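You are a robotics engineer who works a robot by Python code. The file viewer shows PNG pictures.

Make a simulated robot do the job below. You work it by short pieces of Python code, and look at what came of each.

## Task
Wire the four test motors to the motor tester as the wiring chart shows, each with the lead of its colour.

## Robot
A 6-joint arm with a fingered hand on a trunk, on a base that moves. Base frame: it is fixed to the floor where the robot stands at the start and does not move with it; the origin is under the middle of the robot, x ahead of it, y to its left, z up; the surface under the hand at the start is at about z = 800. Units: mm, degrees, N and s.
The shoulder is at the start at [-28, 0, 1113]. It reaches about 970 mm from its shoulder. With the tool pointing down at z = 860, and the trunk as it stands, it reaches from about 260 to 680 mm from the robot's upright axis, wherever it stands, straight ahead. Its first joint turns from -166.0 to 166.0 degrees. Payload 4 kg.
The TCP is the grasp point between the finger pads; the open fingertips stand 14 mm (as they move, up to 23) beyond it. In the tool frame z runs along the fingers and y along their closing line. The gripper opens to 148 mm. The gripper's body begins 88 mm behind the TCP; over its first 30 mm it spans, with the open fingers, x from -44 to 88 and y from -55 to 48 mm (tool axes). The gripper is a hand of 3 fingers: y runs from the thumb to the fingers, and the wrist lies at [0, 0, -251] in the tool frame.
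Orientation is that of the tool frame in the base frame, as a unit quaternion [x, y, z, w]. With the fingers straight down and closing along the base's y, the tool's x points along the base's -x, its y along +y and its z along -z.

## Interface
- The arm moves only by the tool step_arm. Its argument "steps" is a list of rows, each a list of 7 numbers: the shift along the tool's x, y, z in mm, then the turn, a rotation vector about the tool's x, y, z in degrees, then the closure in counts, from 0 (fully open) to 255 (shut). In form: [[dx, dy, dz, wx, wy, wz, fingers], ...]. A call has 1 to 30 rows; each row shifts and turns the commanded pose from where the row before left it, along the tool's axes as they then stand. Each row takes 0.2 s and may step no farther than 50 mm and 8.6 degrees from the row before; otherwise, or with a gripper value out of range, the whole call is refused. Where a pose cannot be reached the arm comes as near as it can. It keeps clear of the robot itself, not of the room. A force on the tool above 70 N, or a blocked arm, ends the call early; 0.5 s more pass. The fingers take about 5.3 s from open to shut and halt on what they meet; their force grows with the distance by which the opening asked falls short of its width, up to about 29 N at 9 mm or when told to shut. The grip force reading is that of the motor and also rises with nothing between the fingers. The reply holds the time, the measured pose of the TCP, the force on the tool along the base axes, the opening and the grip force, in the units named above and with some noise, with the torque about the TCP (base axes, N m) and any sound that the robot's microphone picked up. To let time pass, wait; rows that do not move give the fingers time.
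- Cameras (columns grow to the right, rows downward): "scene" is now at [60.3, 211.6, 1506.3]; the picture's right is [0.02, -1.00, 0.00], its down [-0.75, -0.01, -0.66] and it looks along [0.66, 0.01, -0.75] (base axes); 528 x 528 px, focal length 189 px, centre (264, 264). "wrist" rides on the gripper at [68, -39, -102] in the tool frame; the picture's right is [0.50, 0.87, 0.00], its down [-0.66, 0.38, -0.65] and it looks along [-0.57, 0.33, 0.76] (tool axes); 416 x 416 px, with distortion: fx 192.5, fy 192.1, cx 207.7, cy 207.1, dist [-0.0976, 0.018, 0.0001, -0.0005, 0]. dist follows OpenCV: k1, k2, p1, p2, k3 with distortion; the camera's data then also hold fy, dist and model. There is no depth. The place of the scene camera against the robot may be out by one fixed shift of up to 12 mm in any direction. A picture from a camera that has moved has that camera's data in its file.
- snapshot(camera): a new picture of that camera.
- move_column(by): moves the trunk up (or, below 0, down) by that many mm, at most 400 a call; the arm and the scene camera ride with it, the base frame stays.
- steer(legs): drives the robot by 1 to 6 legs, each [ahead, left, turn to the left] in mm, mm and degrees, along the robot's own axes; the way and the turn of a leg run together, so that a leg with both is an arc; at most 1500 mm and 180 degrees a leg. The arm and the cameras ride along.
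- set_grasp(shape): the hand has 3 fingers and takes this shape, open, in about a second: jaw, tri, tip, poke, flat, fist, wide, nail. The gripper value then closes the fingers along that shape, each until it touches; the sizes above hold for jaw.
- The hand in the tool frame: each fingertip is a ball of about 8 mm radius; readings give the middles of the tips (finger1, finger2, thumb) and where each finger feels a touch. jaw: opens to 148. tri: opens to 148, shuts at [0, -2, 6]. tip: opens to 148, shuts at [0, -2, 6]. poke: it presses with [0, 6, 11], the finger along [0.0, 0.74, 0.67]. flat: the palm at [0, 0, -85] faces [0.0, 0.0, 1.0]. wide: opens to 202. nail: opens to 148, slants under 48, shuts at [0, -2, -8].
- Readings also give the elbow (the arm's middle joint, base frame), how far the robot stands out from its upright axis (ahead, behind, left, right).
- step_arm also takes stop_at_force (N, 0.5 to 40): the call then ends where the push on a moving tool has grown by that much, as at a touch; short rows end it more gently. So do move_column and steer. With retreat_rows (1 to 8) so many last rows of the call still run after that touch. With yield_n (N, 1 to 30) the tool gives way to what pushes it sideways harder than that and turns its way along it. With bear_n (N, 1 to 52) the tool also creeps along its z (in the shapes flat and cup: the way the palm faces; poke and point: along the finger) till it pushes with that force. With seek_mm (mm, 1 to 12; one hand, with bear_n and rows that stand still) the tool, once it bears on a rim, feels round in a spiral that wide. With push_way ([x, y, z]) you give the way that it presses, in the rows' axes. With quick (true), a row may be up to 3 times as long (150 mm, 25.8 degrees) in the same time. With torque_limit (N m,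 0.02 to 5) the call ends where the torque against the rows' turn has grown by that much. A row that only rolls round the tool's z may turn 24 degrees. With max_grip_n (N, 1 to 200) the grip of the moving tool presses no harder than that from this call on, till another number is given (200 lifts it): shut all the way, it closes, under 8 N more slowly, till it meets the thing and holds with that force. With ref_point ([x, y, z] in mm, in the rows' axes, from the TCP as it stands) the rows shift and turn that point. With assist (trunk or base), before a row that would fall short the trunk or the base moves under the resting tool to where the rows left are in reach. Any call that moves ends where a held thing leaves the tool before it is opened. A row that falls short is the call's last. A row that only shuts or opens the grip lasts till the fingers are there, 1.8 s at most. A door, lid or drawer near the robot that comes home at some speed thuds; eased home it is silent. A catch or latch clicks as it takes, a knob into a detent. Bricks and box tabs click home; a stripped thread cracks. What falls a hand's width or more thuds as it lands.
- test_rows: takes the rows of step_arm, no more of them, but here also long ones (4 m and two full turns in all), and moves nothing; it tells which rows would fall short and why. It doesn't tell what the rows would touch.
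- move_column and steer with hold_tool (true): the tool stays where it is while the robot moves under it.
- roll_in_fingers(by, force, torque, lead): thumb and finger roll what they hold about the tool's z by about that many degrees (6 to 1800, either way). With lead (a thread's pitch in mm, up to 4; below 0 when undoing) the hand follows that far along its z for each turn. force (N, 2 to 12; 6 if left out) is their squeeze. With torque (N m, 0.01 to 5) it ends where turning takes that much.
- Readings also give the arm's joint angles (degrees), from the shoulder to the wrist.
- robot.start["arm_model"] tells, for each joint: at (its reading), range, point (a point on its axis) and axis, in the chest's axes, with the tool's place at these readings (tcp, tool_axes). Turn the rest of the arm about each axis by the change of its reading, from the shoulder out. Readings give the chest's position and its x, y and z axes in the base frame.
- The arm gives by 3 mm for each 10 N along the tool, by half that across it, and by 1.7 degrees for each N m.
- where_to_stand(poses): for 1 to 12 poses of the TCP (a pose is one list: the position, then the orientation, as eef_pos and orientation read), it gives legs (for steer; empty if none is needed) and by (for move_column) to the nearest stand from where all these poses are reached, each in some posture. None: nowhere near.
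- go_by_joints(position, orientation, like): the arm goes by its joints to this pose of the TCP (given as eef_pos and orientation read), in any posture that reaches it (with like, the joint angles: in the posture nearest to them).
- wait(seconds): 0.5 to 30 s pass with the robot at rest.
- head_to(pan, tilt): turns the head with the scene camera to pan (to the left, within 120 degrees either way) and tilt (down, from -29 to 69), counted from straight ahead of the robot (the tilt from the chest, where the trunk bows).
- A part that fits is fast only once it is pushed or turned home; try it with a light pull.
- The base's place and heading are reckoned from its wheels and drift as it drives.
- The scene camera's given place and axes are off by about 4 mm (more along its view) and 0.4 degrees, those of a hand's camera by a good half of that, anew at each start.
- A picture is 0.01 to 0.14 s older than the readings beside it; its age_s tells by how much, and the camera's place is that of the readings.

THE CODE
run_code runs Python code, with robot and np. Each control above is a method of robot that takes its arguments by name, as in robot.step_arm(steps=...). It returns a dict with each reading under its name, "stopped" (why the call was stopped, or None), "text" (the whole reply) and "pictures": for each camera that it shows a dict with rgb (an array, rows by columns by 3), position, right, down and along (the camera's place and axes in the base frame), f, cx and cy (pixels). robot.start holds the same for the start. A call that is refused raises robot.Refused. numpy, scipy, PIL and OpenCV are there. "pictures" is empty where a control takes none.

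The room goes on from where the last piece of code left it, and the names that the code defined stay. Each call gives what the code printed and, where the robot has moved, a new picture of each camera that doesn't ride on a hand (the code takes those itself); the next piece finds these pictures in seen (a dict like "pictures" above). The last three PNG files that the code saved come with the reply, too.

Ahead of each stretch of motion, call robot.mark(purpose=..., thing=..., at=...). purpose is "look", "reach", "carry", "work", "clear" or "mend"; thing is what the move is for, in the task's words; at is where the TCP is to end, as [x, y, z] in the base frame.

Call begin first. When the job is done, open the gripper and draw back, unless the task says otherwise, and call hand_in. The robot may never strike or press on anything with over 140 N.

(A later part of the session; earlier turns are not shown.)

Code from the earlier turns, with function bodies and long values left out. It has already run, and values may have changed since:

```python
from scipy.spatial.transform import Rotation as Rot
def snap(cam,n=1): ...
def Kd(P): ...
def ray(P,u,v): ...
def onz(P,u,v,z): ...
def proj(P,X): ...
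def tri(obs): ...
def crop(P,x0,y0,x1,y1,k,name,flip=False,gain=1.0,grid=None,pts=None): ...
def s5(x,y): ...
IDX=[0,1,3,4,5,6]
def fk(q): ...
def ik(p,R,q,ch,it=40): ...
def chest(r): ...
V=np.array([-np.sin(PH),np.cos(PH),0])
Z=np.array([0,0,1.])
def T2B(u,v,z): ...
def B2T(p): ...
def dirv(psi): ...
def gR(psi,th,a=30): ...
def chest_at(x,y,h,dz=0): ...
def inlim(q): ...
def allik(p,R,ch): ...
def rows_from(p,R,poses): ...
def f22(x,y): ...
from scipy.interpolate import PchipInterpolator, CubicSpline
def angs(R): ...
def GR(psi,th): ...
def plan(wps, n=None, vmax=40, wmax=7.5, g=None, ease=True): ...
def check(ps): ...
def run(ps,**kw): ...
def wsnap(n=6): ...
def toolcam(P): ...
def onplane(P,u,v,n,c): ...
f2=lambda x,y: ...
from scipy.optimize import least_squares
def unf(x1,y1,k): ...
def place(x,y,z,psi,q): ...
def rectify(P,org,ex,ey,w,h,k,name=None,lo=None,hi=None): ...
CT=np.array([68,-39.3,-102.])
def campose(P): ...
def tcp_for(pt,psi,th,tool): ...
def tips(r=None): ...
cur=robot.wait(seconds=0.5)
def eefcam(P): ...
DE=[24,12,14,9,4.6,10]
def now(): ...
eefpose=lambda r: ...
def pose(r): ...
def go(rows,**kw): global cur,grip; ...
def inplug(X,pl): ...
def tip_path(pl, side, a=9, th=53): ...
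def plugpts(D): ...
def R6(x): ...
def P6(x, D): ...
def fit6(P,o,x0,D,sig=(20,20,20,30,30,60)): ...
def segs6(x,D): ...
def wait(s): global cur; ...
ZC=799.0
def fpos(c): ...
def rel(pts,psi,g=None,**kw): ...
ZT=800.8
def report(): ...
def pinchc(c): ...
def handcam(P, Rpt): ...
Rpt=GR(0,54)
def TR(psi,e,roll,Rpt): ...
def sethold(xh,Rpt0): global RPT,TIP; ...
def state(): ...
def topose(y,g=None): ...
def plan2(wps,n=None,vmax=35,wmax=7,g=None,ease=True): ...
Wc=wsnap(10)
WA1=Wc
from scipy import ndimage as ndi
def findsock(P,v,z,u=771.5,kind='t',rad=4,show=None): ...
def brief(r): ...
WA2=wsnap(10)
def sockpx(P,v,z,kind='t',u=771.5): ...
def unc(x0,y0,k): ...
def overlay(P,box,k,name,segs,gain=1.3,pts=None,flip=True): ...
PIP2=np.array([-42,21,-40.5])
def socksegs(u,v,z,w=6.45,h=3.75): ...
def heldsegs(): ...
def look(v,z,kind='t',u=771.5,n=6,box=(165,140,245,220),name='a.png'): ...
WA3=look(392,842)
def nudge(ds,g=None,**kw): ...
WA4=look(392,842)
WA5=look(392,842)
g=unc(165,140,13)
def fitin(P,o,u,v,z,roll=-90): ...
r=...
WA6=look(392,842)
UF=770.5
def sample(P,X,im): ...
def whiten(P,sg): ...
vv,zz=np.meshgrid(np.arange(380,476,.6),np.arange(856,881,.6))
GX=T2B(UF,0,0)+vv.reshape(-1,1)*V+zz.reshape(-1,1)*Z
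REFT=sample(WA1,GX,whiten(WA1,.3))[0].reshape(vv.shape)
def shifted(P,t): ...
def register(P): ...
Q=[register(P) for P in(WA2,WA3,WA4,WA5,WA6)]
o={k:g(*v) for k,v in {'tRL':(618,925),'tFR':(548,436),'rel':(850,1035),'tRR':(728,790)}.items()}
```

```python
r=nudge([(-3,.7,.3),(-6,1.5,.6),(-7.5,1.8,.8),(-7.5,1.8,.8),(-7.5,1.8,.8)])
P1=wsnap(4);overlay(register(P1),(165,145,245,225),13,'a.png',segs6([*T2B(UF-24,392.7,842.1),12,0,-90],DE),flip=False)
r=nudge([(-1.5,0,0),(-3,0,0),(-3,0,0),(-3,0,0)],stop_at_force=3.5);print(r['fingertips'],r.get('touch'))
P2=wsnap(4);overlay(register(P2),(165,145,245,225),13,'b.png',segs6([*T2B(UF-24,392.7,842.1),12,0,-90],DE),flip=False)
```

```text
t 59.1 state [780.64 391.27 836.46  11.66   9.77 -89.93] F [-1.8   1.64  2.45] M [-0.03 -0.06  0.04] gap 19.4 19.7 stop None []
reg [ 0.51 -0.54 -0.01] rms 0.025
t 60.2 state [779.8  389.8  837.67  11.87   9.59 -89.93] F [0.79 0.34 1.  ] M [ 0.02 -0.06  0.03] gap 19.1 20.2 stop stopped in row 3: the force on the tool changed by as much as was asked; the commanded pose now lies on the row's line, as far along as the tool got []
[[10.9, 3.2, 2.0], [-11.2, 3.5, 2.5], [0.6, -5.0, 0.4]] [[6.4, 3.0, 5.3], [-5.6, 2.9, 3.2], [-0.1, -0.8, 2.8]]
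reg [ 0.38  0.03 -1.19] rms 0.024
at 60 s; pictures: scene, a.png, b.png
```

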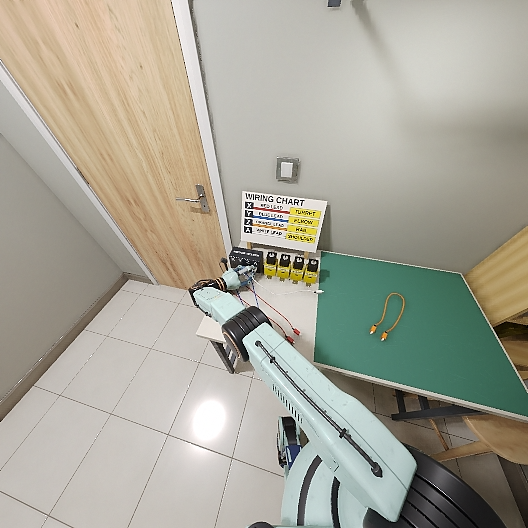

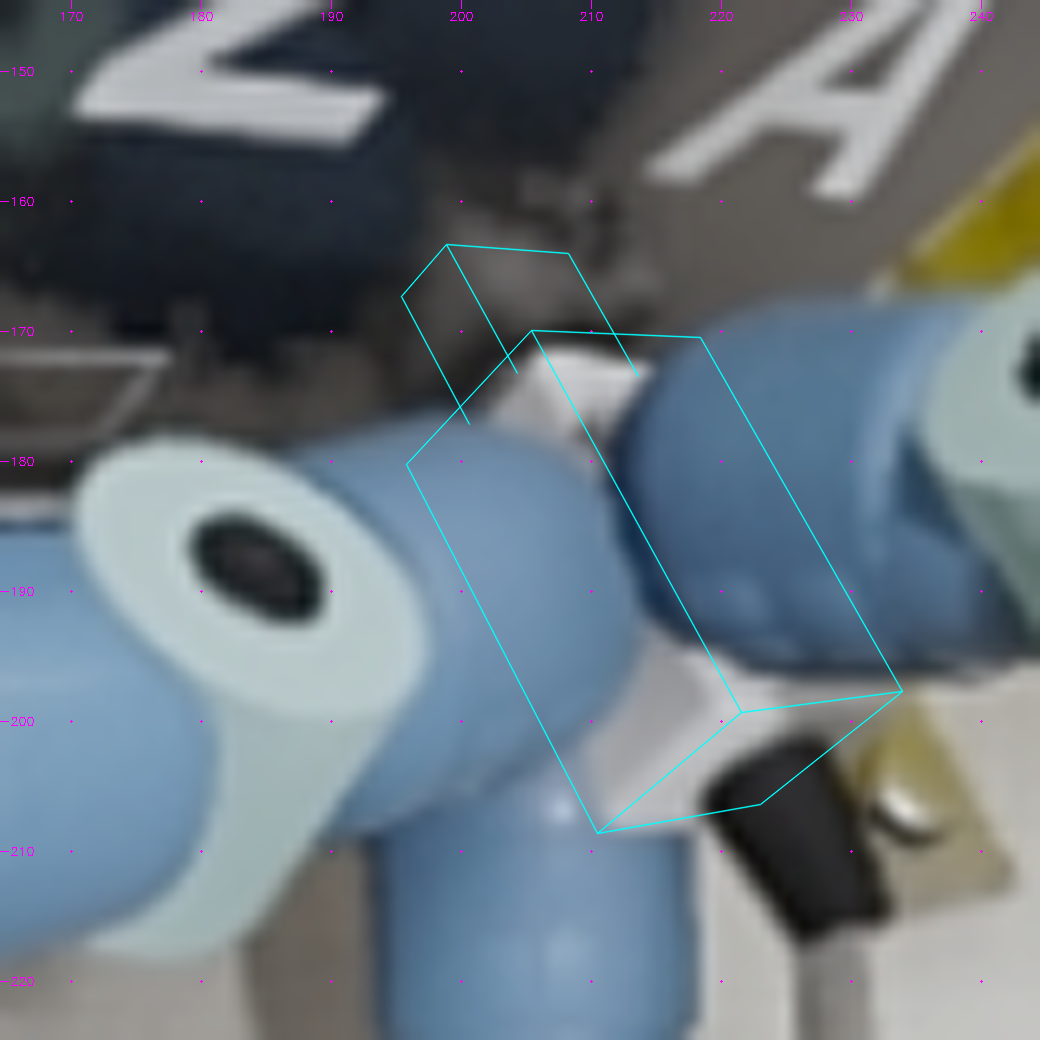

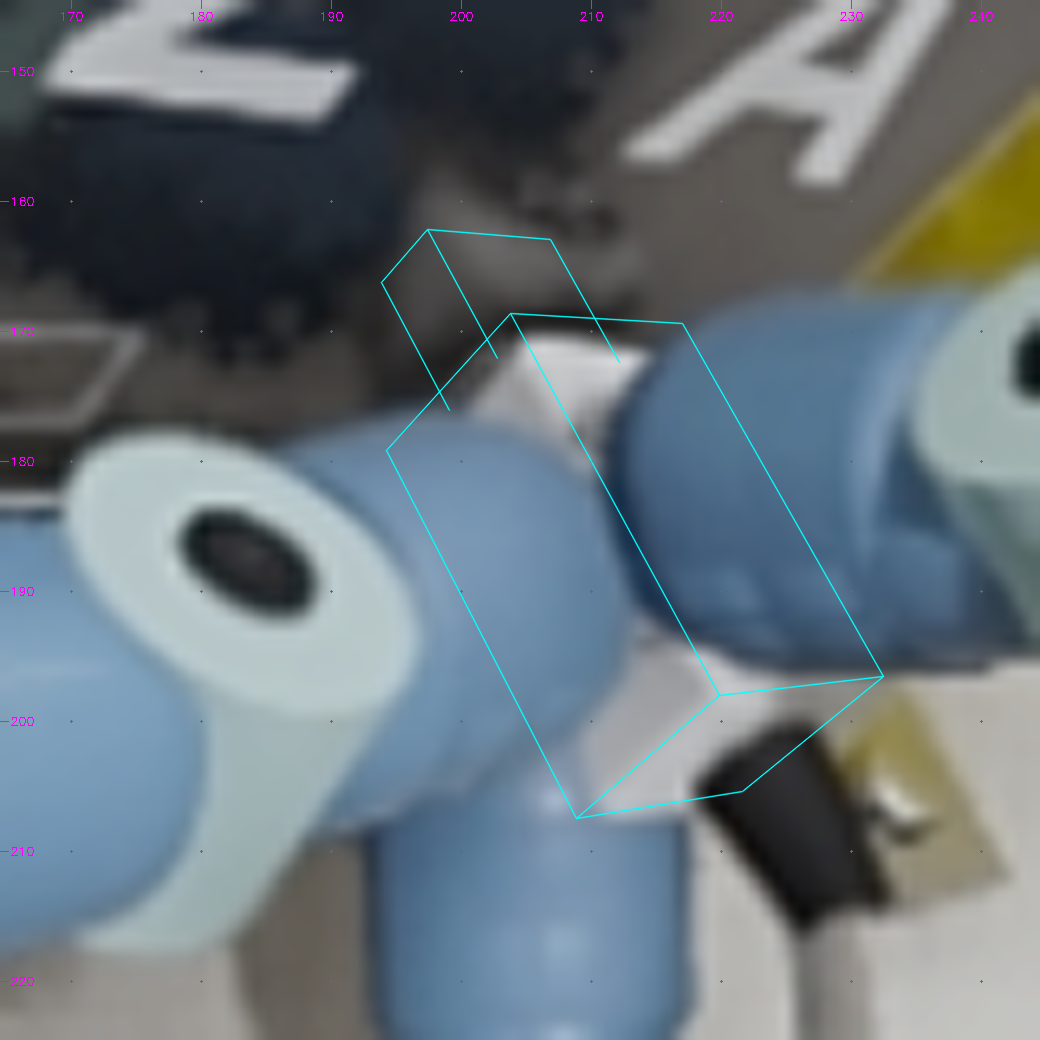

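```python
r=nudge([(-1.5,.3,0),(-3,.6,0),(-3,.6,0),(-3,.6,0)],stop_at_force=4.5);print(r['fingertips'],r.get('touch'))
P2=wsnap(4);overlay(register(P2),(165,145,245,225),13,'b.png',segs6([*T2B(UF-24,392.7,842.1),12,0,-90],DE),flip=False)
```

```text
t 61.6 state [779.53 389.81 838.16  11.86   9.63 -89.94] F [ 4.69 -0.08  1.09] M [-0.03 -0.08  0.02] gap 19.0 20.6 stop stopped in row 4: the force on the tool changed by as much as was asked; the commanded pose now lies on the row's line, as far along as the tool got []
[[10.9, 3.2, 2.0], [-10.5, 1.8, 2.2], [-0.7, -7.2, 0.1]] [[5.6, 3.2, 3.9], [-5.8, 3.2, 2.8], [0.2, -1.6, 4.5]]
reg [ 0.39 -0.   -1.28] rms 0.024
at 62 s; pictures: scene, b.png
```

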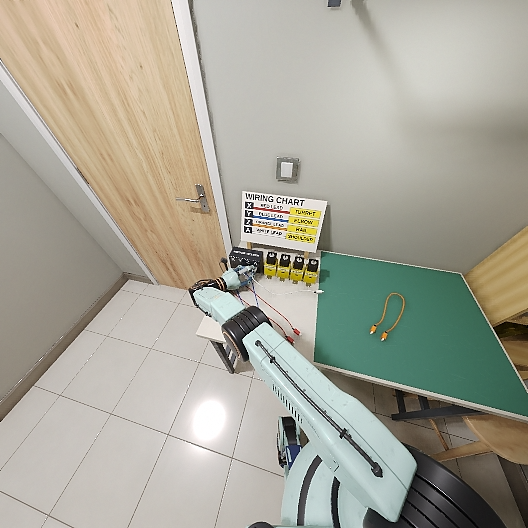

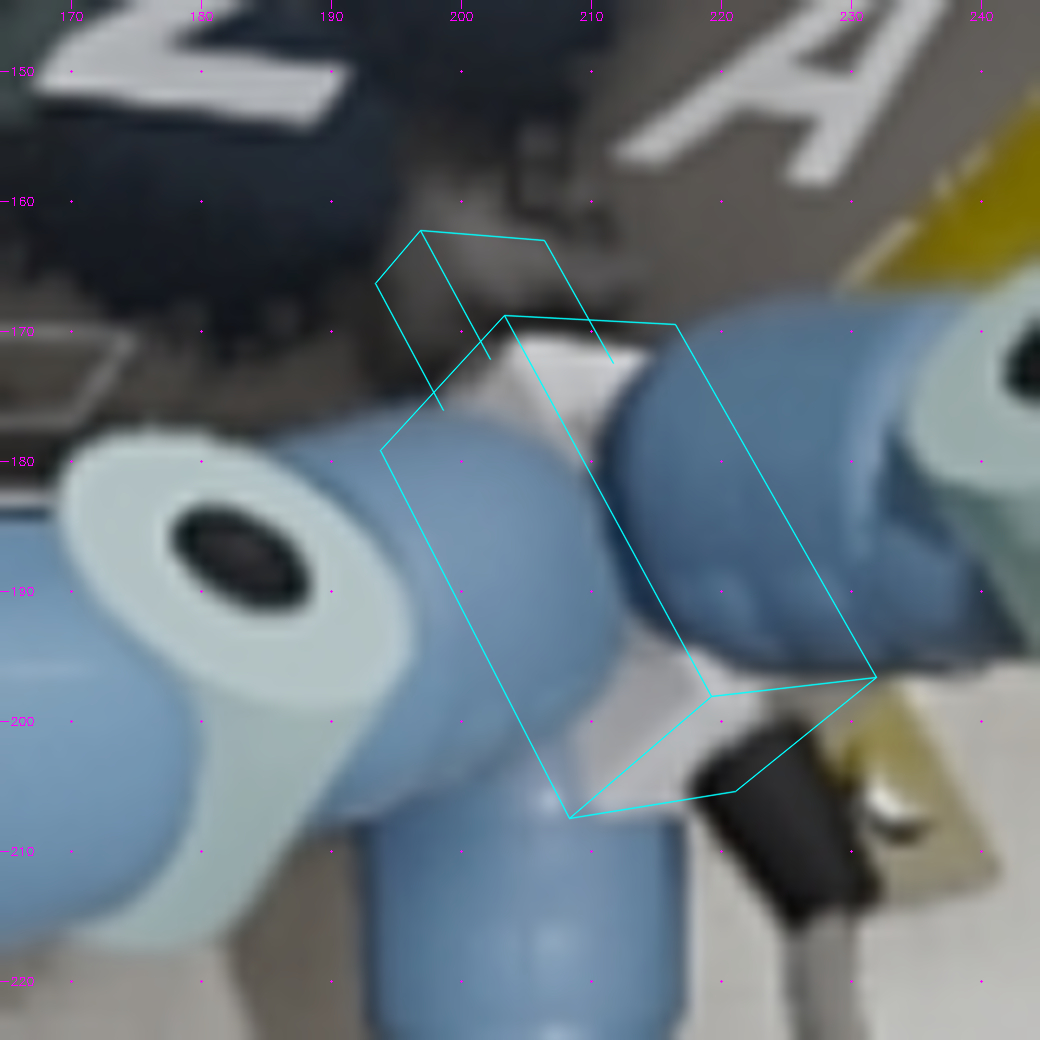

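```python
r=nudge([(4,-.5,0),(8,-1.2,0),(12,-2,0),(14.5,-2.5,0),(14.5,-2.5,0),(14.5,-2.5,0)],max_grip_n=26);print(r['text'])
P3=wsnap(4);overlay(register(P3),(165,145,245,225),13,'b.png',segs6([*T2B(UF-24,392.7,842.1),12,0,-90],DE),flip=False)
```

```text
t 62.8 state [786.43 391.86 838.03  11.64   9.76 -90.01] F [-17.32   5.04   0.99] M [-0.05 -0.08 -0.06] gap 20.9 25.9 stop None ['heard: snap']
time_s: 62.8
eef_pos: [657.8, 554.8, 843.4]
orientation: [0.744, -0.134, 0.627, 0.19]
force: [-17.3, 1.8, 0.0]
mean force: [-17.99, 1.33, 0.99]
moment: [-0.03, -0.09, -0.06]
finger_gap: 20.9
finger_force: 25.9
shape: jaw
fingertips: [[10.2, 4.4, 1.7], [-10.5, 1.8, 2.2], [-0.1, -3.2, -3.0]]
touch: [[4.2, 5.4, 4.8], [-6.4, 2.7, 0.5], [-2.4, 0.0, 4.3]]
joint angles: [-41.4, 90.6, 0.0, 25.6, -86.3, 90.5, -154.0]
elbow: [321.8, 378.2, 1029.4]
joints allow a turn about the tool's z of: [320.0, -20.0]
trunk travel left (down, up): [-264.0, 53.0]
robot x, y, heading: [198.6, 52.3, 24.5]
stands out: [650.0, 286.0, 526.0, 260.0]
chest position: [147.0, 26.4, 1118.2]
chest axes: [[0.9017, 0.4084, -0.1418], [-0.4127, 0.9109, -0.0008], [0.1288, 0.0592, 0.9899]]
head pan, tilt: [1.1, 48.3]
heard: snap
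reg [-0.22 -0.46 -0.75] rms 0.030
at 63 s; pictures: scene, b.png
```

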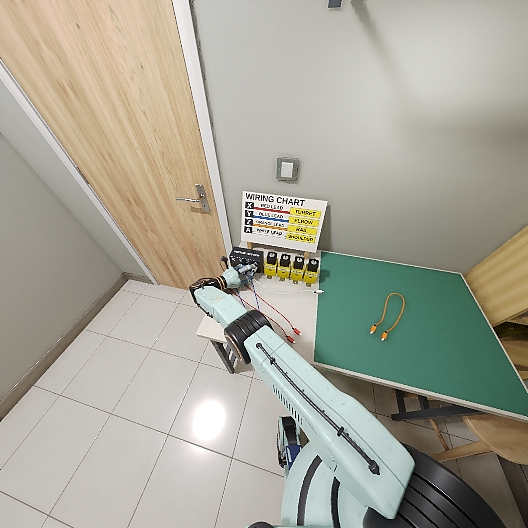

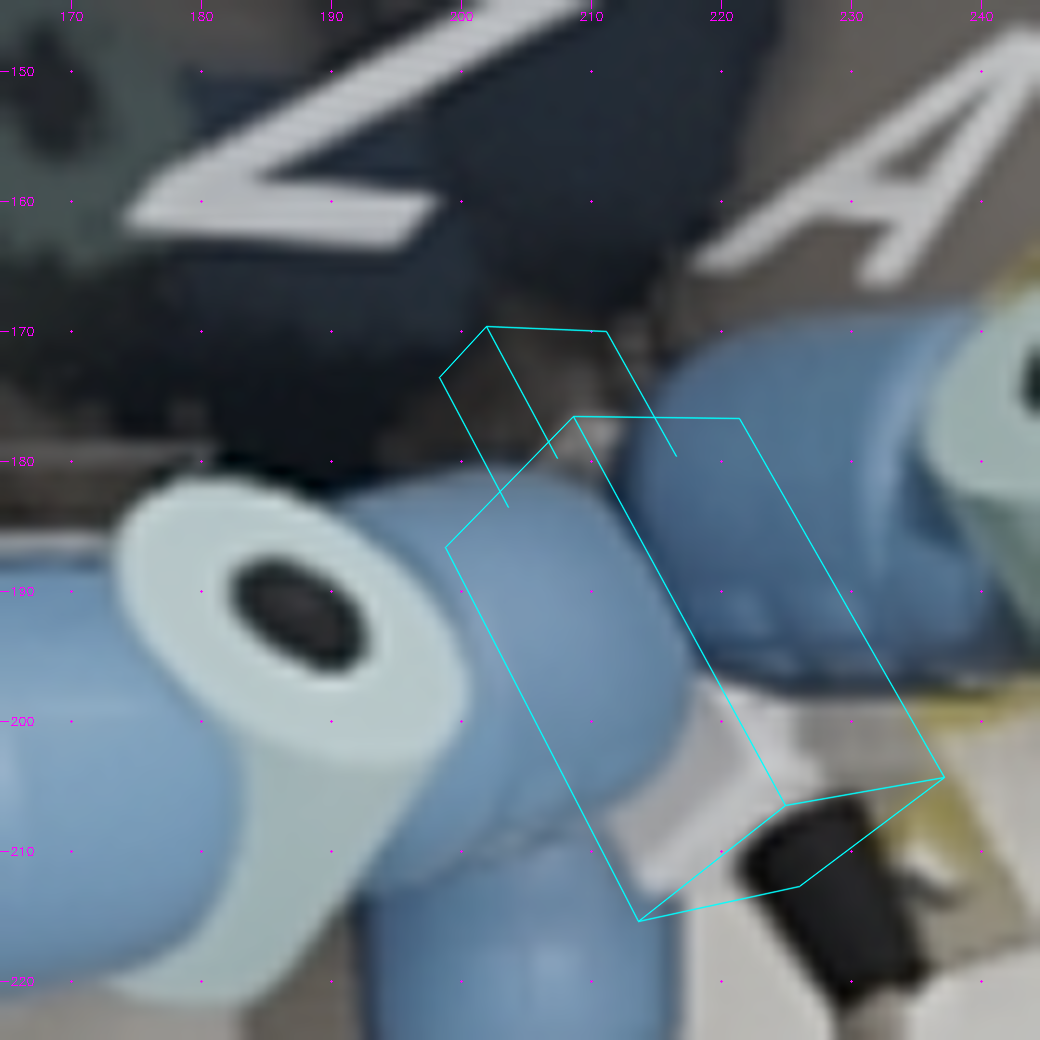

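```python
r=nudge([(-4,.8,0),(-8,1.6,0),(-11.5,2.2,0),(-11.5,2.2,0),(-11.5,2.2,0)])
robot.mark(purpose='clear',thing='white lead plug',at=T2B(700,440,900).tolist())
r=nudge([(1.5,0,.5,0,1),(1.5,1,1,0,2.5),(1.5,2,1,0,3),(0,5,1,0,3)],g=214);print(r['fingertips'],r.get('touch'))
r=nudge([(-3,6,0,0,0),(-9,16,2,0,2),(-18,28,10,0,4),(-26,36,24,0,6)])
P4=wsnap(6);overlay(register(P4),(140,120,260,240),8,'a.png',segs6([*T2B(UF-24,392.5,842),12,0,-90],DE),flip=False);crop(P4,140,120,260,240,8,'b.png',gain=1.2)
```

```text
t 63.9 state [783.48 391.33 839.39  11.94   9.65 -89.86] F [3.56 2.37 0.94] M [-0.02 -0.04  0.08] gap 19.5 25.9 stop None []
t 65.1 state [782.36 395.69 838.31  11.56  12.42 -90.11] F [ 0.33 -0.38 -2.1 ] M [0.04 0.02 0.01] gap 23.7 0.1 stop None []
[[11.2, 3.1, 1.9], [-15.5, 2.1, 2.8], [-0.6, -6.2, -1.4]] [None, [-7.2, 3.5, 2.7], None]
t 66.5 state [755.99 431.07 862.03  12.06  18.74 -89.9 ] F [-0.69 -0.36  0.7 ] M [-0.02  0.    0.  ] gap 23.8 0.0 stop None []
reg [-0.11 -0.44 -0.75] rms 0.071
at 66 s; pictures: scene, a.png, b.png
```

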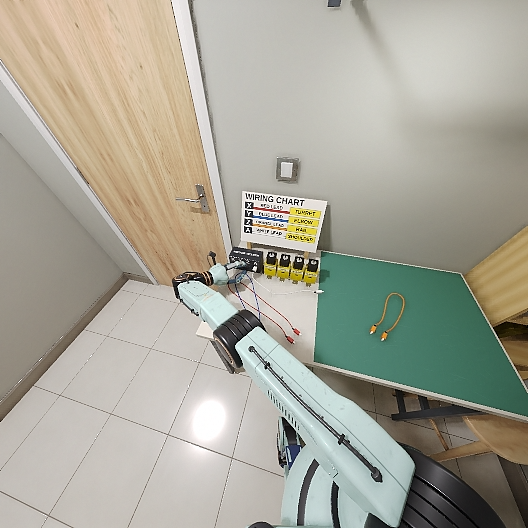

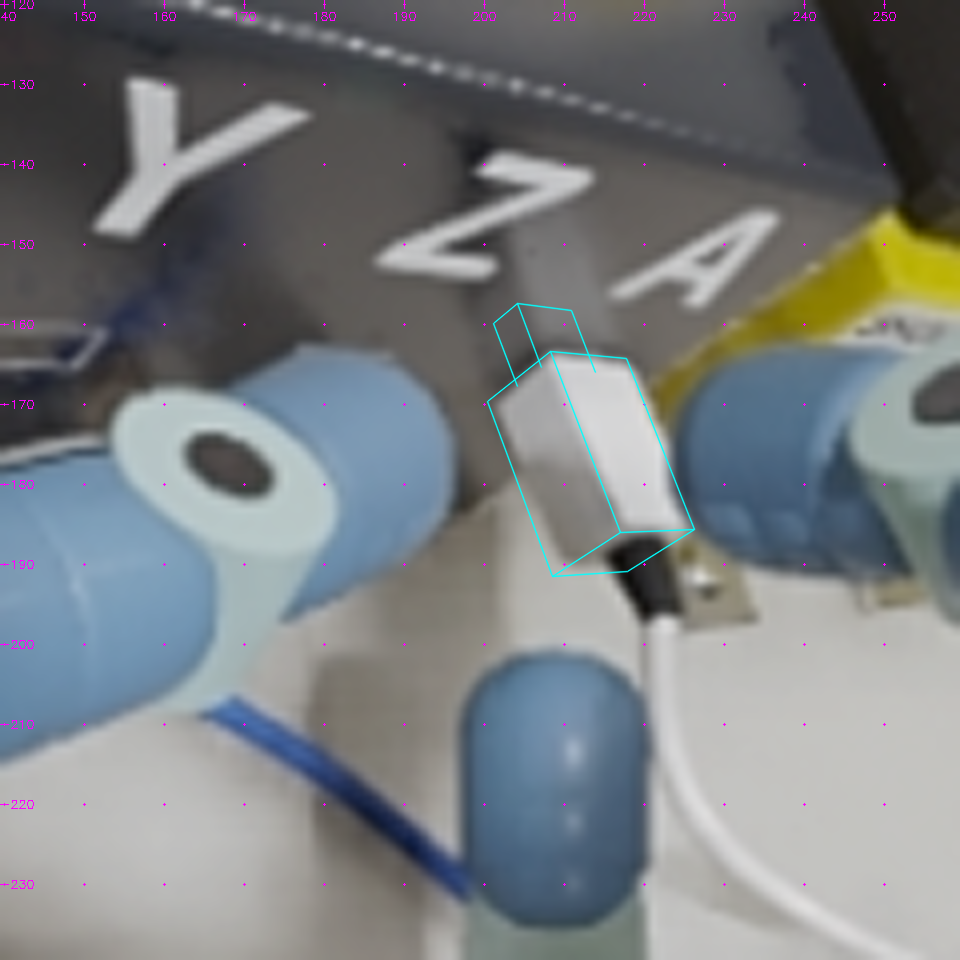

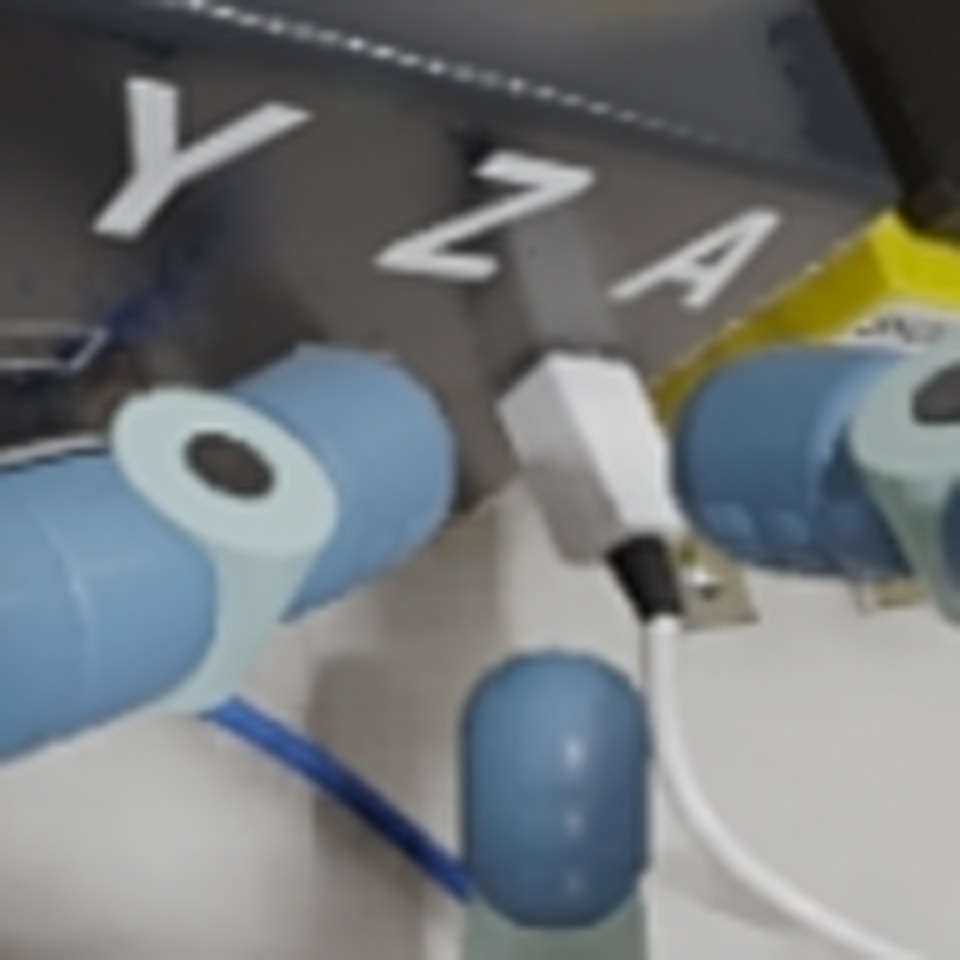

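```python
def setfree(a=-90,c=213,th=54):
    global RPT,TIP,Rpt,PAIR
    Rpt=gR(0,th,a);RPT=Rpt;PAIR=[0,1] if a==-90 else [1,2];TIP=fpos(c)[PAIR].mean(0)
setfree();print(state())
pl=np.array([608.4,-23.5,ZT,-198.]);hv=B2T(place(*pl,(0,0,42)))
ps=plan2([[700,400,925,0,14,-65],[640,200,950,-75,5,-15],[600,-40,910,-160,0,0],[*hv,-198,0,0]],g=213,wmax=8,vmax=45);check(ps)
for p,R,_ in ps[::4]: print(B2T(p),B2T(p-251*R[:,2]),B2T(p+R@CT))
rw=np.array(rows_from(*pose(cur),ps));print(np.linalg.norm(rw[:,:3],axis=1).max(),np.linalg.norm(rw[:,3:6],axis=1).max())
print(robot.test_rows(steps=rows_from(*pose(cur),ps[1::2]))['text'])
```

```text
[727.62 431.61 872.23   9.75  19.48 -90.81]
n 33 qmin [ -45.14   46.13   27.66  -77.18   91.03 -160.51] qmax [ 35.12  84.25  76.24   8.99 100.74   2.13] maxstep [4.59 5.41 6.2  3.68 0.87 8.5 ]
[726.88 440.65 878.12] [543.95 597.52 948.34] [698.18 531.76 964.42]
[701.59 403.01 932.18] [ 557.19  573.38 1046.73] [ 680.65  458.82 1046.28]
[679.67 337.03 949.38] [ 590.61  521.59 1094.31] [ 652.4   366.54 1071.68]
[659.68 262.5  958.29] [ 630.84  455.29 1116.41] [ 617.51  292.27 1076.22]
[639.04 181.53 960.73] [ 682.48  370.72 1119.85] [ 596.59  234.66 1070.03]
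[620.02  96.46 952.35] [ 740.89  253.48 1106.41] [ 601.8   175.28 1052.48]
[605.02   9.36 934.54] [ 788.4    94.61 1083.21] [ 629.41   94.87 1027.63]
[594.45 -79.85 903.42] [ 796.42 -100.91 1050.96] [660.6  -18.38 995.17]
[ 589.   -148.78  854.26] [ 764.86 -250.31 1001.79] [ 674.46 -119.6   946.01]
28.03626807979315 8.6802072048649
every row is in reach
fingertips at the last pose, as now bent (base frame): [[609.0, 2.0, 850.0], [600.0, -30.0, 851.0], [588.0, -9.0, 875.0]]
at 66 s; pictures: scene
```

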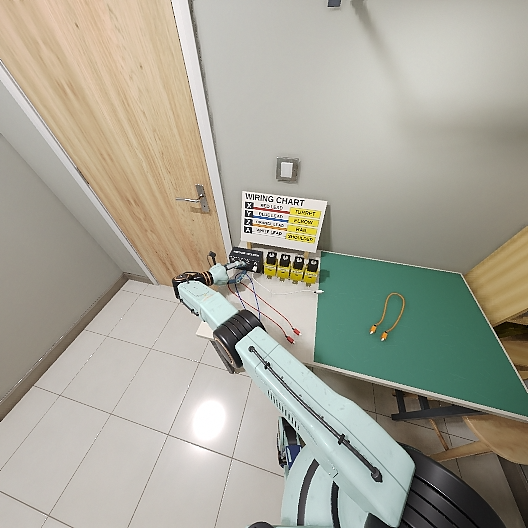

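```python
def plan2(wps,n=None,vmax=35,wmax=7,g=None,ease=True):
    s0=state();s0[3]+=360*round((wps[0][3]-s0[3])/360)
    X=np.array([s0]+list(wps),float)
    D=np.diff(X,axis=0);s=np.r_[0,np.cumsum(np.maximum(np.linalg.norm(D[:,:3],axis=1)/vmax,np.linalg.norm(D[:,3:],axis=1)/wmax)+1e-6)]
    Y=PchipInterpolator(s,X)(np.linspace(0,s[-1],400));RR=Rot.from_euler('ZYX',Y[:,3:],degrees=True)
    ss=np.r_[0,np.cumsum(np.maximum(np.linalg.norm(np.diff(Y[:,:3],axis=0),axis=1)/vmax,np.degrees((RR[:-1].inv()*RR[1:]).magnitude())/wmax)+1e-9)]
    if n is None: n=int(np.ceil(ss[-1]+(1.9 if ease else 0)))
    wv=np.ones(n)
    if ease and n>=4: wv[[0,-1]]=.35;wv[[1,-2]]=.7
    t=np.cumsum(wv)/wv.sum()*ss[-1]
    return [topose(y,g) for y in np.stack([np.interp(t,ss,Y[:,i]) for i in range(6)],1)]
hv=B2T(place(*pl,(0,0,45)))
ps=plan2([[695,395,925,-8,16,-76],[620,200,945,-85,8,-38],[578,-50,910,-158,2,-6],[*hv,-198,0,0]],g=213,wmax=8.4,vmax=45);check(ps)
for p,R,_ in ps[::4]: print(B2T(p),B2T(p-251*R[:,2]),B2T(p+R@CT),B2T(p+R@PIP2))
robot.mark(purpose='reach',thing='orange lead plug',at=place(*pl,(6,0,20)).tolist())
r=run(ps)
Wc=wsnap(6);overlay(Wc,(190,140,290,240),10,'a.png',segs6([*pl[:2],ZC+7.5,pl[3],0,0],DE));crop(Wc,0,0,416,416,2,'b.png',flip=True)
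```

```text
BAD [601.92 543.69 926.51] [ -43.97   82.99    0.     18.38  -67.71  105.48 -153.15] 0.0033565574463777326
BAD [597.83 527.62 931.09] [ -42.87   86.29    0.      9.34  -65.65  111.15 -151.75] 0.034831027071518084
BAD [594.15 510.66 935.09] [ -41.56   85.04    0.      9.96  -62.17  114.61 -145.26] 0.04109095605670057
BAD [590.81 492.88 938.67] [ -40.04   84.33    0.      9.61  -58.88  117.97 -139.07] 0.03837311957523441
BAD [587.78 474.35 941.82] [ -38.33   81.31    0.     14.17  -54.45  119.57 -130.34] 0.01764239062573337
BAD [585.01 455.14 944.58] [ -36.44   77.61    0.     20.29  -49.5   120.04 -120.87] 6.233934217655404e-06
BAD [582.47 435.31 946.96] [ -34.38   73.13    0.     28.14  -44.08  119.26 -110.72] 1.4789594758726817e-06
BAD [580.14 414.92 948.97] [ -32.16   69.44    0.     34.47  -39.17  118.36 -101.55] 3.217393331094958e-05
BAD [577.99 394.02 950.63] [-29.78  66.06   0.    40.25 -34.62 117.1  -92.94] 2.4051988530006316e-05
BAD [576.01 372.67 951.94] [-27.27  62.89   0.    45.7  -30.46 115.5  -84.81] 2.077619275447213e-05
n 31 qmin [ -45.12   44.42    9.34  -77.13   93.43 -163.34] qmax [ 35.14  86.47  82.89   8.98 120.04   2.14] maxstep [ 4.35  4.48  9.04  5.42  5.67 10.15]
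[726.01 439.34 878.92] [545.86 600.13 947.44] [699.09 532.18 963.95] [670.37 450.81 854.07]
[694.47 391.8  931.09] [ 588.41  598.01 1027.18] [ 693.41  466.59 1035.86] [654.34 432.03 906.26]
[666.86 323.56 944.58] [ 654.28  544.37 1063.27] [ 678.21  377.67 1060.85] [657.77 380.86 922.68]
[640.91 244.76 951.94] [ 714.64  442.66 1087.59] [ 651.68  287.12 1073.03] [666.88 298.34 934.61]
[615.53 156.88 953.19] [ 750.89  307.28 1101.7 ] [ 621.95  202.69 1073.32] [667.99 188.08 942.23]
[589.92  53.83 942.93] [ 761.98  149.56 1098.59] [ 602.83  115.68 1055.09] [651.86  53.09 940.21]
[576.5  -47.4  922.44] [ 773.37  -24.09 1076.39] [ 619.75   20.01 1023.23] [629.04 -80.12 926.23]
[ 584.26 -129.43  874.25] [ 771.9  -204.56 1023.08] [663.31 -88.53 967.26] [ 610.98 -185.    880.81]
t 67.7 state [703.88 409.88 913.87  -1.62  16.94 -80.65] F [ 0.39 -0.08 -0.3 ] M [-0.02 -0.02 -0.04] gap 23.8 0.1 stop None []
Traceback (most recent call last):
  File "code61", line 16, in <module>
    r=run(ps)
  File "code10", line 35, in run
    r=go(rows_from(*pose(cur),ps[:30]),**kw);ps=ps[30:]
  File "code18", line 9, in go
    r=robot.step_arm(steps=rows,**kw);r['cp']=now();cur=r;grip=rows[-1][6];LOG.append(r);brief(r);return r
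Refused: row 1 steps farther than a row can; nothing moved
at 68 s; pictures: scene
```

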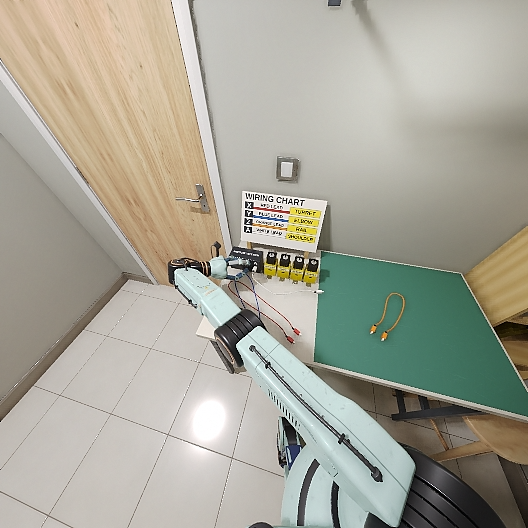

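```python
print(cur['text'][:200])
def check(ps):
    q=np.array(cur['joint angles'],float);ch=chest(cur);Q=[];bad=0
    for p,R,g in ps:
        q,e=ik(p,R,q,ch);Q.append(q[IDX])
        if e>3e-3 or not inlim(q): print('BAD',B2T(p),q,e);bad+=1
    Q=np.array(Q);rw=np.array(rows_from(*pose(cur),ps));ms=np.linalg.norm(rw[:,:3],axis=1).max(),np.linalg.norm(rw[:,3:6],axis=1).max()
    print('n',len(ps),'qmin',Q.min(0).round(),'qmax',Q.max(0).round(),'dq',np.abs(np.diff(Q,axis=0)).max().round() if len(Q)>1 else 0,'step %.1f %.2f'%ms)
    assert not bad and ms[0]<50 and ms[1]<8.6
def run(ps,**kw):
    while ps:
        k=30 if len(ps)>34 or len(ps)<=30 else len(ps)-5
        last=ps[:k][-1][0];r=go(rows_from(*pose(cur),ps[:k]),**kw);ps=ps[k:]
        if r['stopped'] or np.linalg.norm(last-pose(cur)[0])>20:
            if not r['stopped']: print(r['text'])
            break
    return r
ps=plan2([[680,360,940,-12,12,-52],[630,200,950,-75,5,-15],[585,-40,910,-160,0,0],[*hv,-198,0,0]],g=213,wmax=8.4,vmax=45);check(ps)
r=run(ps)
Wc=wsnap(6);overlay(Wc,(190,140,290,240),10,'a.png',segs6([*pl[:2],ZC+7.5,pl[3],0,0],DE));crop(Wc,0,0,416,416,2,'b.png',flip=True)
```

```text
time_s: 67.7
eef_pos: [605.7, 558.7, 916.7]
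orientation: [0.774, -0.256, 0.541, 0.209]
force: [0.4, 0.0, -0.3]
moment: [-0.02, -0.02, -0.04]
finger_gap: 23.8
finger_force: 0.1
shape: jaw
fingertips: [
BAD [706.57 416.6  918.43] [ -44.58   92.75    0.     -0.32  -72.17  104.97 -165.37] 3.5878393136876404e-06
BAD [702.98 408.73 924.81] [ -44.23   95.95    0.     -9.57  -71.27  106.81 -165.61] 4.692168569675418e-06
BAD [697.8  396.73 933.55] [ -43.64   98.5     0.    -18.48  -69.69  109.07 -163.61] 3.0492739985052024e-07
BAD [692.37 383.33 941.19] [ -42.93  100.34    0.    -25.62  -68.22  111.29 -160.52] 1.7413345165573594e-05
BAD [686.43 367.55 946.52] [ -42.07  102.01    0.    -31.85  -67.04  113.65 -156.73] 4.8621544484508356e-06
BAD [680.36 350.16 949.57] [ -41.02  103.29    0.    -36.61  -66.11  116.24 -152.13] 1.7580550017894666e-06
BAD [674.68 333.13 952.09] [ -39.86  103.99    0.    -39.85  -65.36  118.97 -146.88] 3.133997531115308e-06
BAD [669.23 316.33 954.18] [ -38.61  104.41    0.    -42.23  -64.8   121.77 -141.31] 4.048442954525963e-06
BAD [663.88 299.6  955.93] [ -37.26  104.68    0.    -44.07  -64.41  124.6  -135.61] 4.5835313264102085e-06
BAD [658.56 282.81 957.39] [ -35.8   104.88    0.    -45.56  -64.15  127.44 -129.88] 4.893467392789675e-06
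BAD [653.24 265.82 958.59] [ -34.22  105.05    0.    -46.81  -64.    130.3  -124.2 ] 5.073471294842467e-06
BAD [647.88 248.45 959.55] [ -32.49  105.22    0.    -47.89  -63.92  133.18 -118.64] 5.162237254712192e-06
BAD [642.46 230.49 960.26] [ -30.57  105.42    0.    -48.88  -63.91  136.1  -113.27] 5.174793096577581e-06
BAD [636.95 211.59 960.74] [ -28.41  105.66    0.    -49.83  -63.94  139.06 -108.18] 5.0979161948301906e-06
BAD [631.28 191.3  960.9 ] [ -25.96  106.      0.    -50.84  -64.03  142.08 -103.5 ] 4.907253941429289e-06
BAD [625.27 170.3  960.27] [-23.28 106.5    0.   -51.96 -64.14 145.06 -99.04] 4.596083763572624e-06
BAD [619.02 148.96 958.79] [-20.39 107.14   0.   -53.12 -64.17 147.96 -94.69] 4.252976077416661e-06
BAD [612.76 127.3  956.54] [-17.26 107.85   0.   -54.23 -63.99 150.78 -90.36] 3.915584850217368e-06
BAD [606.66 105.35 953.58] [-13.88 108.61   0.   -55.21 -63.46 153.51 -85.95] 3.859339958357105e-06
BAD [600.92  83.14 949.98] [-10.23 109.37   0.   -56.   -62.33 156.15 -81.25] 5.169951829308179e-06
BAD [595.72  60.67 945.79] [ -6.31 110.08   0.   -56.51 -60.29 158.66 -76.  ] 9.831907787073308e-06
BAD [591.22  37.98 941.05] [ -2.13 110.71   0.   -56.69 -56.91 161.02 -69.76] 2.0893476581723133e-05
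BAD [587.6   15.09 935.8 ] [  2.29 111.23   0.   -56.48 -51.55 163.14 -61.96] 4.4243112683511186e-05
BAD [585.04  -7.94 930.1 ] [  6.91 111.59   0.   -55.81 -43.52 164.89 -51.9 ] 8.679175313361213e-05
BAD [583.74 -31.05 923.98] [ 11.69 111.76   0.   -54.66 -32.31 166.02 -39.11] 2.5563678101919514e-07
BAD [583.65 -54.19 916.67] [ 16.54 111.82   0.   -53.01 -18.44 166.18 -24.02] 8.210808525729487e-05
BAD [584.04 -77.42 905.43] [ 21.33 112.07   0.   -50.97  -4.62 164.97  -9.05] 2.565983953763475e-07
BAD [ 584.94 -100.75  891.12] [ 26.   112.41   0.   -48.45   6.71 162.52   3.38] 2.481013718830571e-07
BAD [ 586.51 -124.14  874.94] [ 30.52 112.65   0.   -45.41  15.07 159.13  12.78] 1.1778329142817155e-07
BAD [ 588.06 -140.56  863.15] [ 33.58 112.7    0.   -42.95  19.49 156.36  17.89] 2.4478099450570305e-05
BAD [ 589.   -148.78  857.26] [ 35.08 112.66   0.   -41.61  21.38 154.88  20.1 ] 8.348142397174018e-07
n 31 qmin [ -45.   93.  -57.  -72.  105. -166.] qmax [ 35. 113.  -0.  21. 166.  20.] dq 15.0 step 28.5 8.16
Traceback (most recent call last):
  File "code62", line 18, in <module>
    ps=plan2([[680,360,940,-12,12,-52],[630,200,950,-75,5,-15],[585,-40,910,-160,0,0],[*hv,-198,0,0]],g=213,wmax=8.4,vmax=45);check(ps)
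                                                                                                                              ~~~~~^^^^
  File "code62", line 9, in check
    assert not bad and ms[0]<50 and ms[1]<8.6
           ^^^^^^^^^^^^^^^^^^^^^^^^^^^^^^^^^^
AssertionError
at 68 s; pictures: none, as the robot has not moved
```

```python
def check(ps,ch=None,q=None):
    q=np.array(cur['joint angles'] if q is None else q,float);chh=ch or chest(cur);Q=[];bad=0
    for p,R,g in ps:
        q[3]=max(q[3],20);q,e=ik(p,R,q,chh);Q.append(q[IDX])
        if e>3e-3 or not inlim(q):
            bad+=1
            if bad<4: print('BAD',B2T(p),q,e)
    Q=np.array(Q);rw=np.array(rows_from(*pose(cur),ps));ms=np.linalg.norm(rw[:,:3],axis=1).max(),np.linalg.norm(rw[:,3:6],axis=1).max()
    print('n',len(ps),'qmin',Q.min(0).round(),'qmax',Q.max(0).round(),'dq',np.abs(np.diff(Q,axis=0)).max().round() if len(Q)>1 else 0,'step %.1f %.2f'%ms)
    assert not bad and ms[0]<50 and ms[1]<8.6
print(cur['joint angles'])
ps=plan2([[675,350,935,-12,12,-52],[630,200,950,-75,5,-15],[585,-40,910,-160,0,0],[*hv,-198,0,0]],g=213,wmax=8.4,vmax=45,n=30);check(ps)
r=run(ps);print(r['joint angles'])
Wc=wsnap(6);overlay(Wc,(190,140,290,240),10,'a.png',segs6([*pl[:2],ZC+7.5,pl[3],0,0],DE));crop(Wc,0,0,416,416,2,'b.png',flip=True)
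```

```text
[-44.7, 87.4, 0.0, 12.0, -71.8, 102.9, -161.5]
n 30 qmin [ -45.   44.   26.  -69.   88. -152.] qmax [ 35.  80.  81.   9. 100.   2.] dq 11.0 step 29.5 8.45
t 74.1 state [ 592.96 -152.05  848.63  161.97   -0.38    0.21] F [-0.16 -0.27 -0.1 ] M [-0.01 -0.03  0.  ] gap 23.8 0.0 stop None []
[35.2, 61.7, 0.0, 64.4, 9.0, 101.6, 2.5]
at 74 s; pictures: scene, a.png, b.png
```

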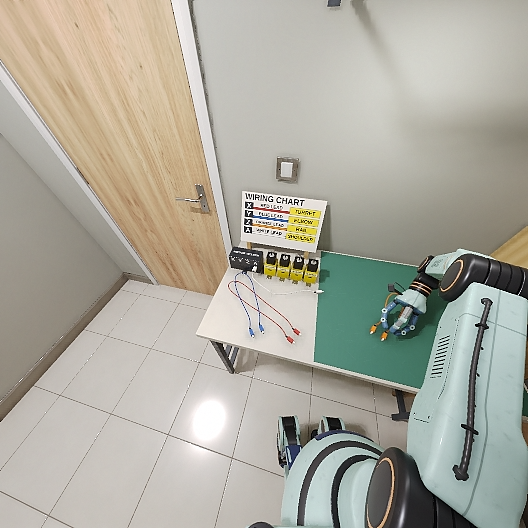

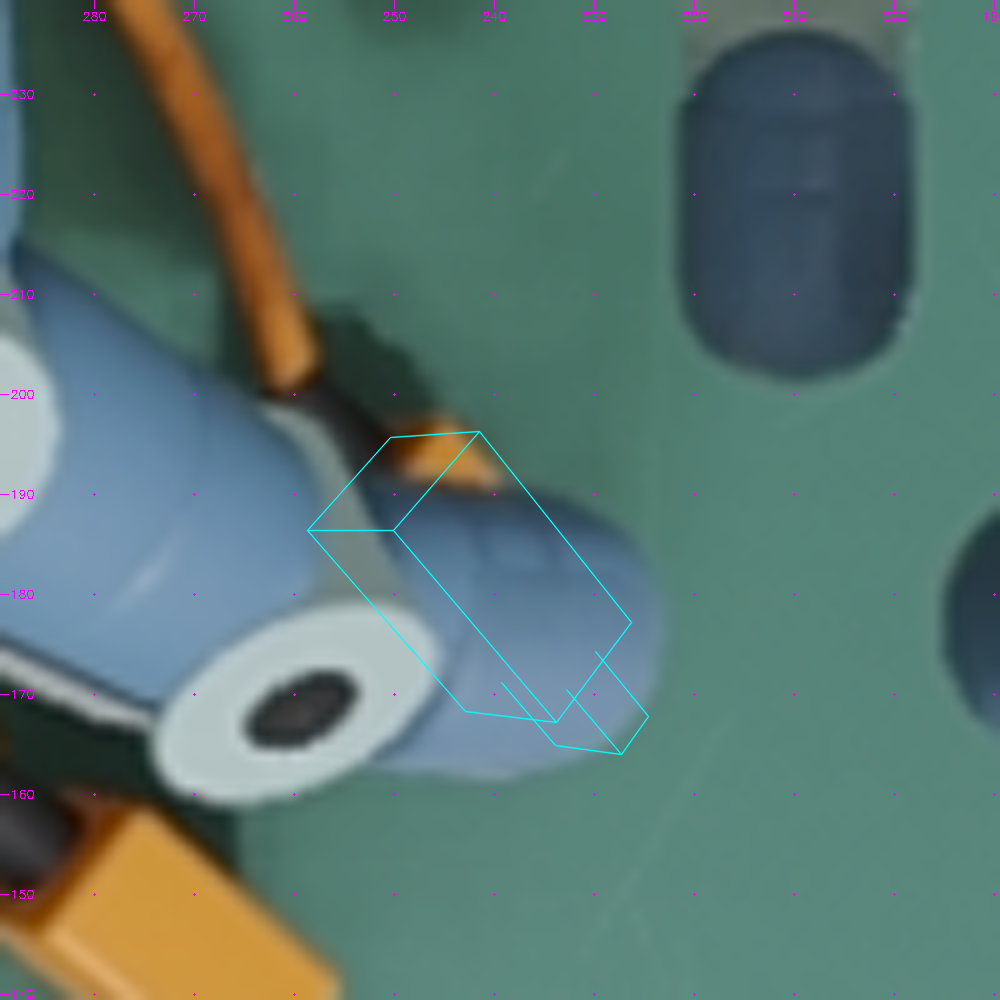

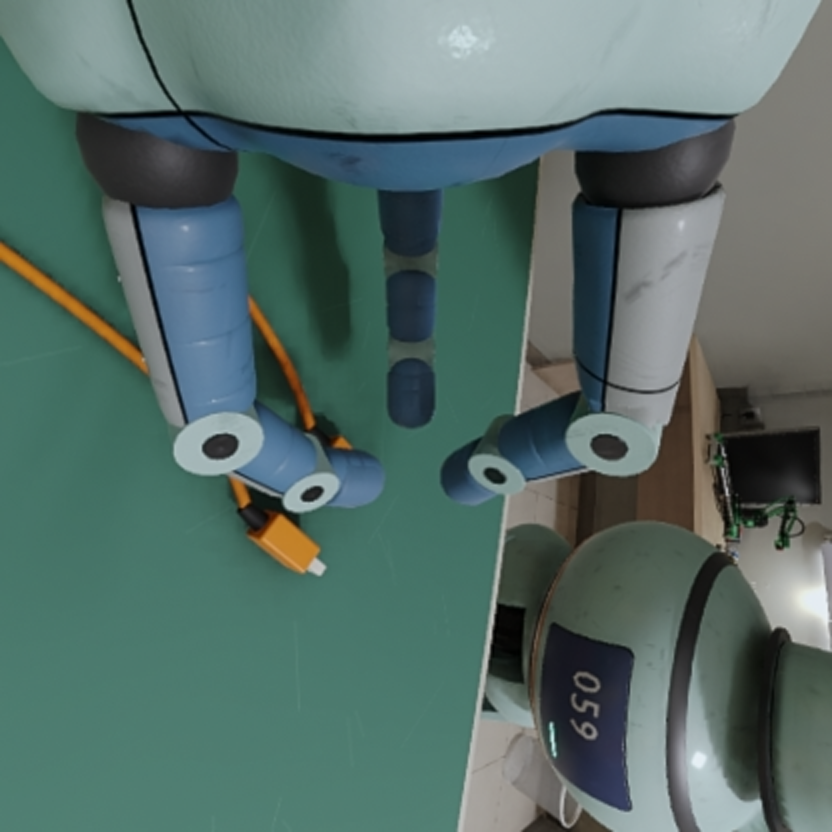

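```python
g=unf(290,240,10);o={k:g(*v) for k,v in {'tRL':(445,415),'rel':(290,385)}.items()}
x=fit6(Wc,o,[*pl[:2],ZC+7.5,-198,0,0],DE,sig=(30,30,.3,1.5,.3,.3));print(inplug(x[:3],pl));pl=np.array([x[0],x[1],ZT,x[3]])
Wrob=Wc
for px in[(635,522),(560,560),(700,540)]:
    rr=ray(Wc,*f2(*px));c=np.array([*cur['robot x, y, heading'][:2],0]);print([B2T(Wc['position']+rr*t).round() for t in(400,500,600)])
def report():
    p,R=pose(cur);print('tips',inplug(tips(),pl).round(1).tolist(),'F',inplug(np.array(cur['force'])+pl[:3],pl).round(1))
    for i,t in enumerate(cur.get('touch') or []):
        if t: print('  touch',i,inplug(p+R@t,pl).round(1),'rel',inplug(pl[:3]+R@(np.array(t)-cur['fingertips'][i]),pl).round(1))
ps=plan2([[*B2T(place(*pl,(4,0,18))),pl[3],0,0]],vmax=10);check(ps);r=run(ps);report()
Wc=wsnap(4);overlay(Wc,(180,150,265,235),12,'a.png',segs6([*pl[:2],ZC+7.5,pl[3],0,0],DE))
```

```text
fit [ 611.74  -23.    806.48 -197.53   -0.01   -0.01] sd [0.32 0.29 0.3  1.27 0.3  0.3 ] maxres 0.23819271946712206
[-3.02 -1.5   5.68]
[array([ 293., -161.,  849.]), array([ 197., -171.,  823.]), array([ 101., -181.,  797.])]
[array([ 312., -118.,  789.]), array([ 221., -117.,  749.]), array([ 129., -116.,  709.])]
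[array([ 283., -152.,  898.]), array([ 184., -159.,  885.]), array([  85., -167.,  872.])]
n 5 qmin [35. 62. 64.  9. 99.  2.] qmax [ 35.  64.  65.   9. 101.   2.] dq 1.0 step 9.8 0.22
t 75.4 state [ 591.69 -146.93  819.67  162.51    0.33    0.18] F [ 0.65  0.17 -0.5 ] M [-0.01 -0.01  0.02] gap 23.8 0.1 stop None []
tips [[3.5, -18.1, 18.7], [3.6, 15.4, 19.0], [21.1, -2.2, 42.9]] F [-0.5 -0.5 -0.5]
at 75 s; pictures: scene, a.png
```

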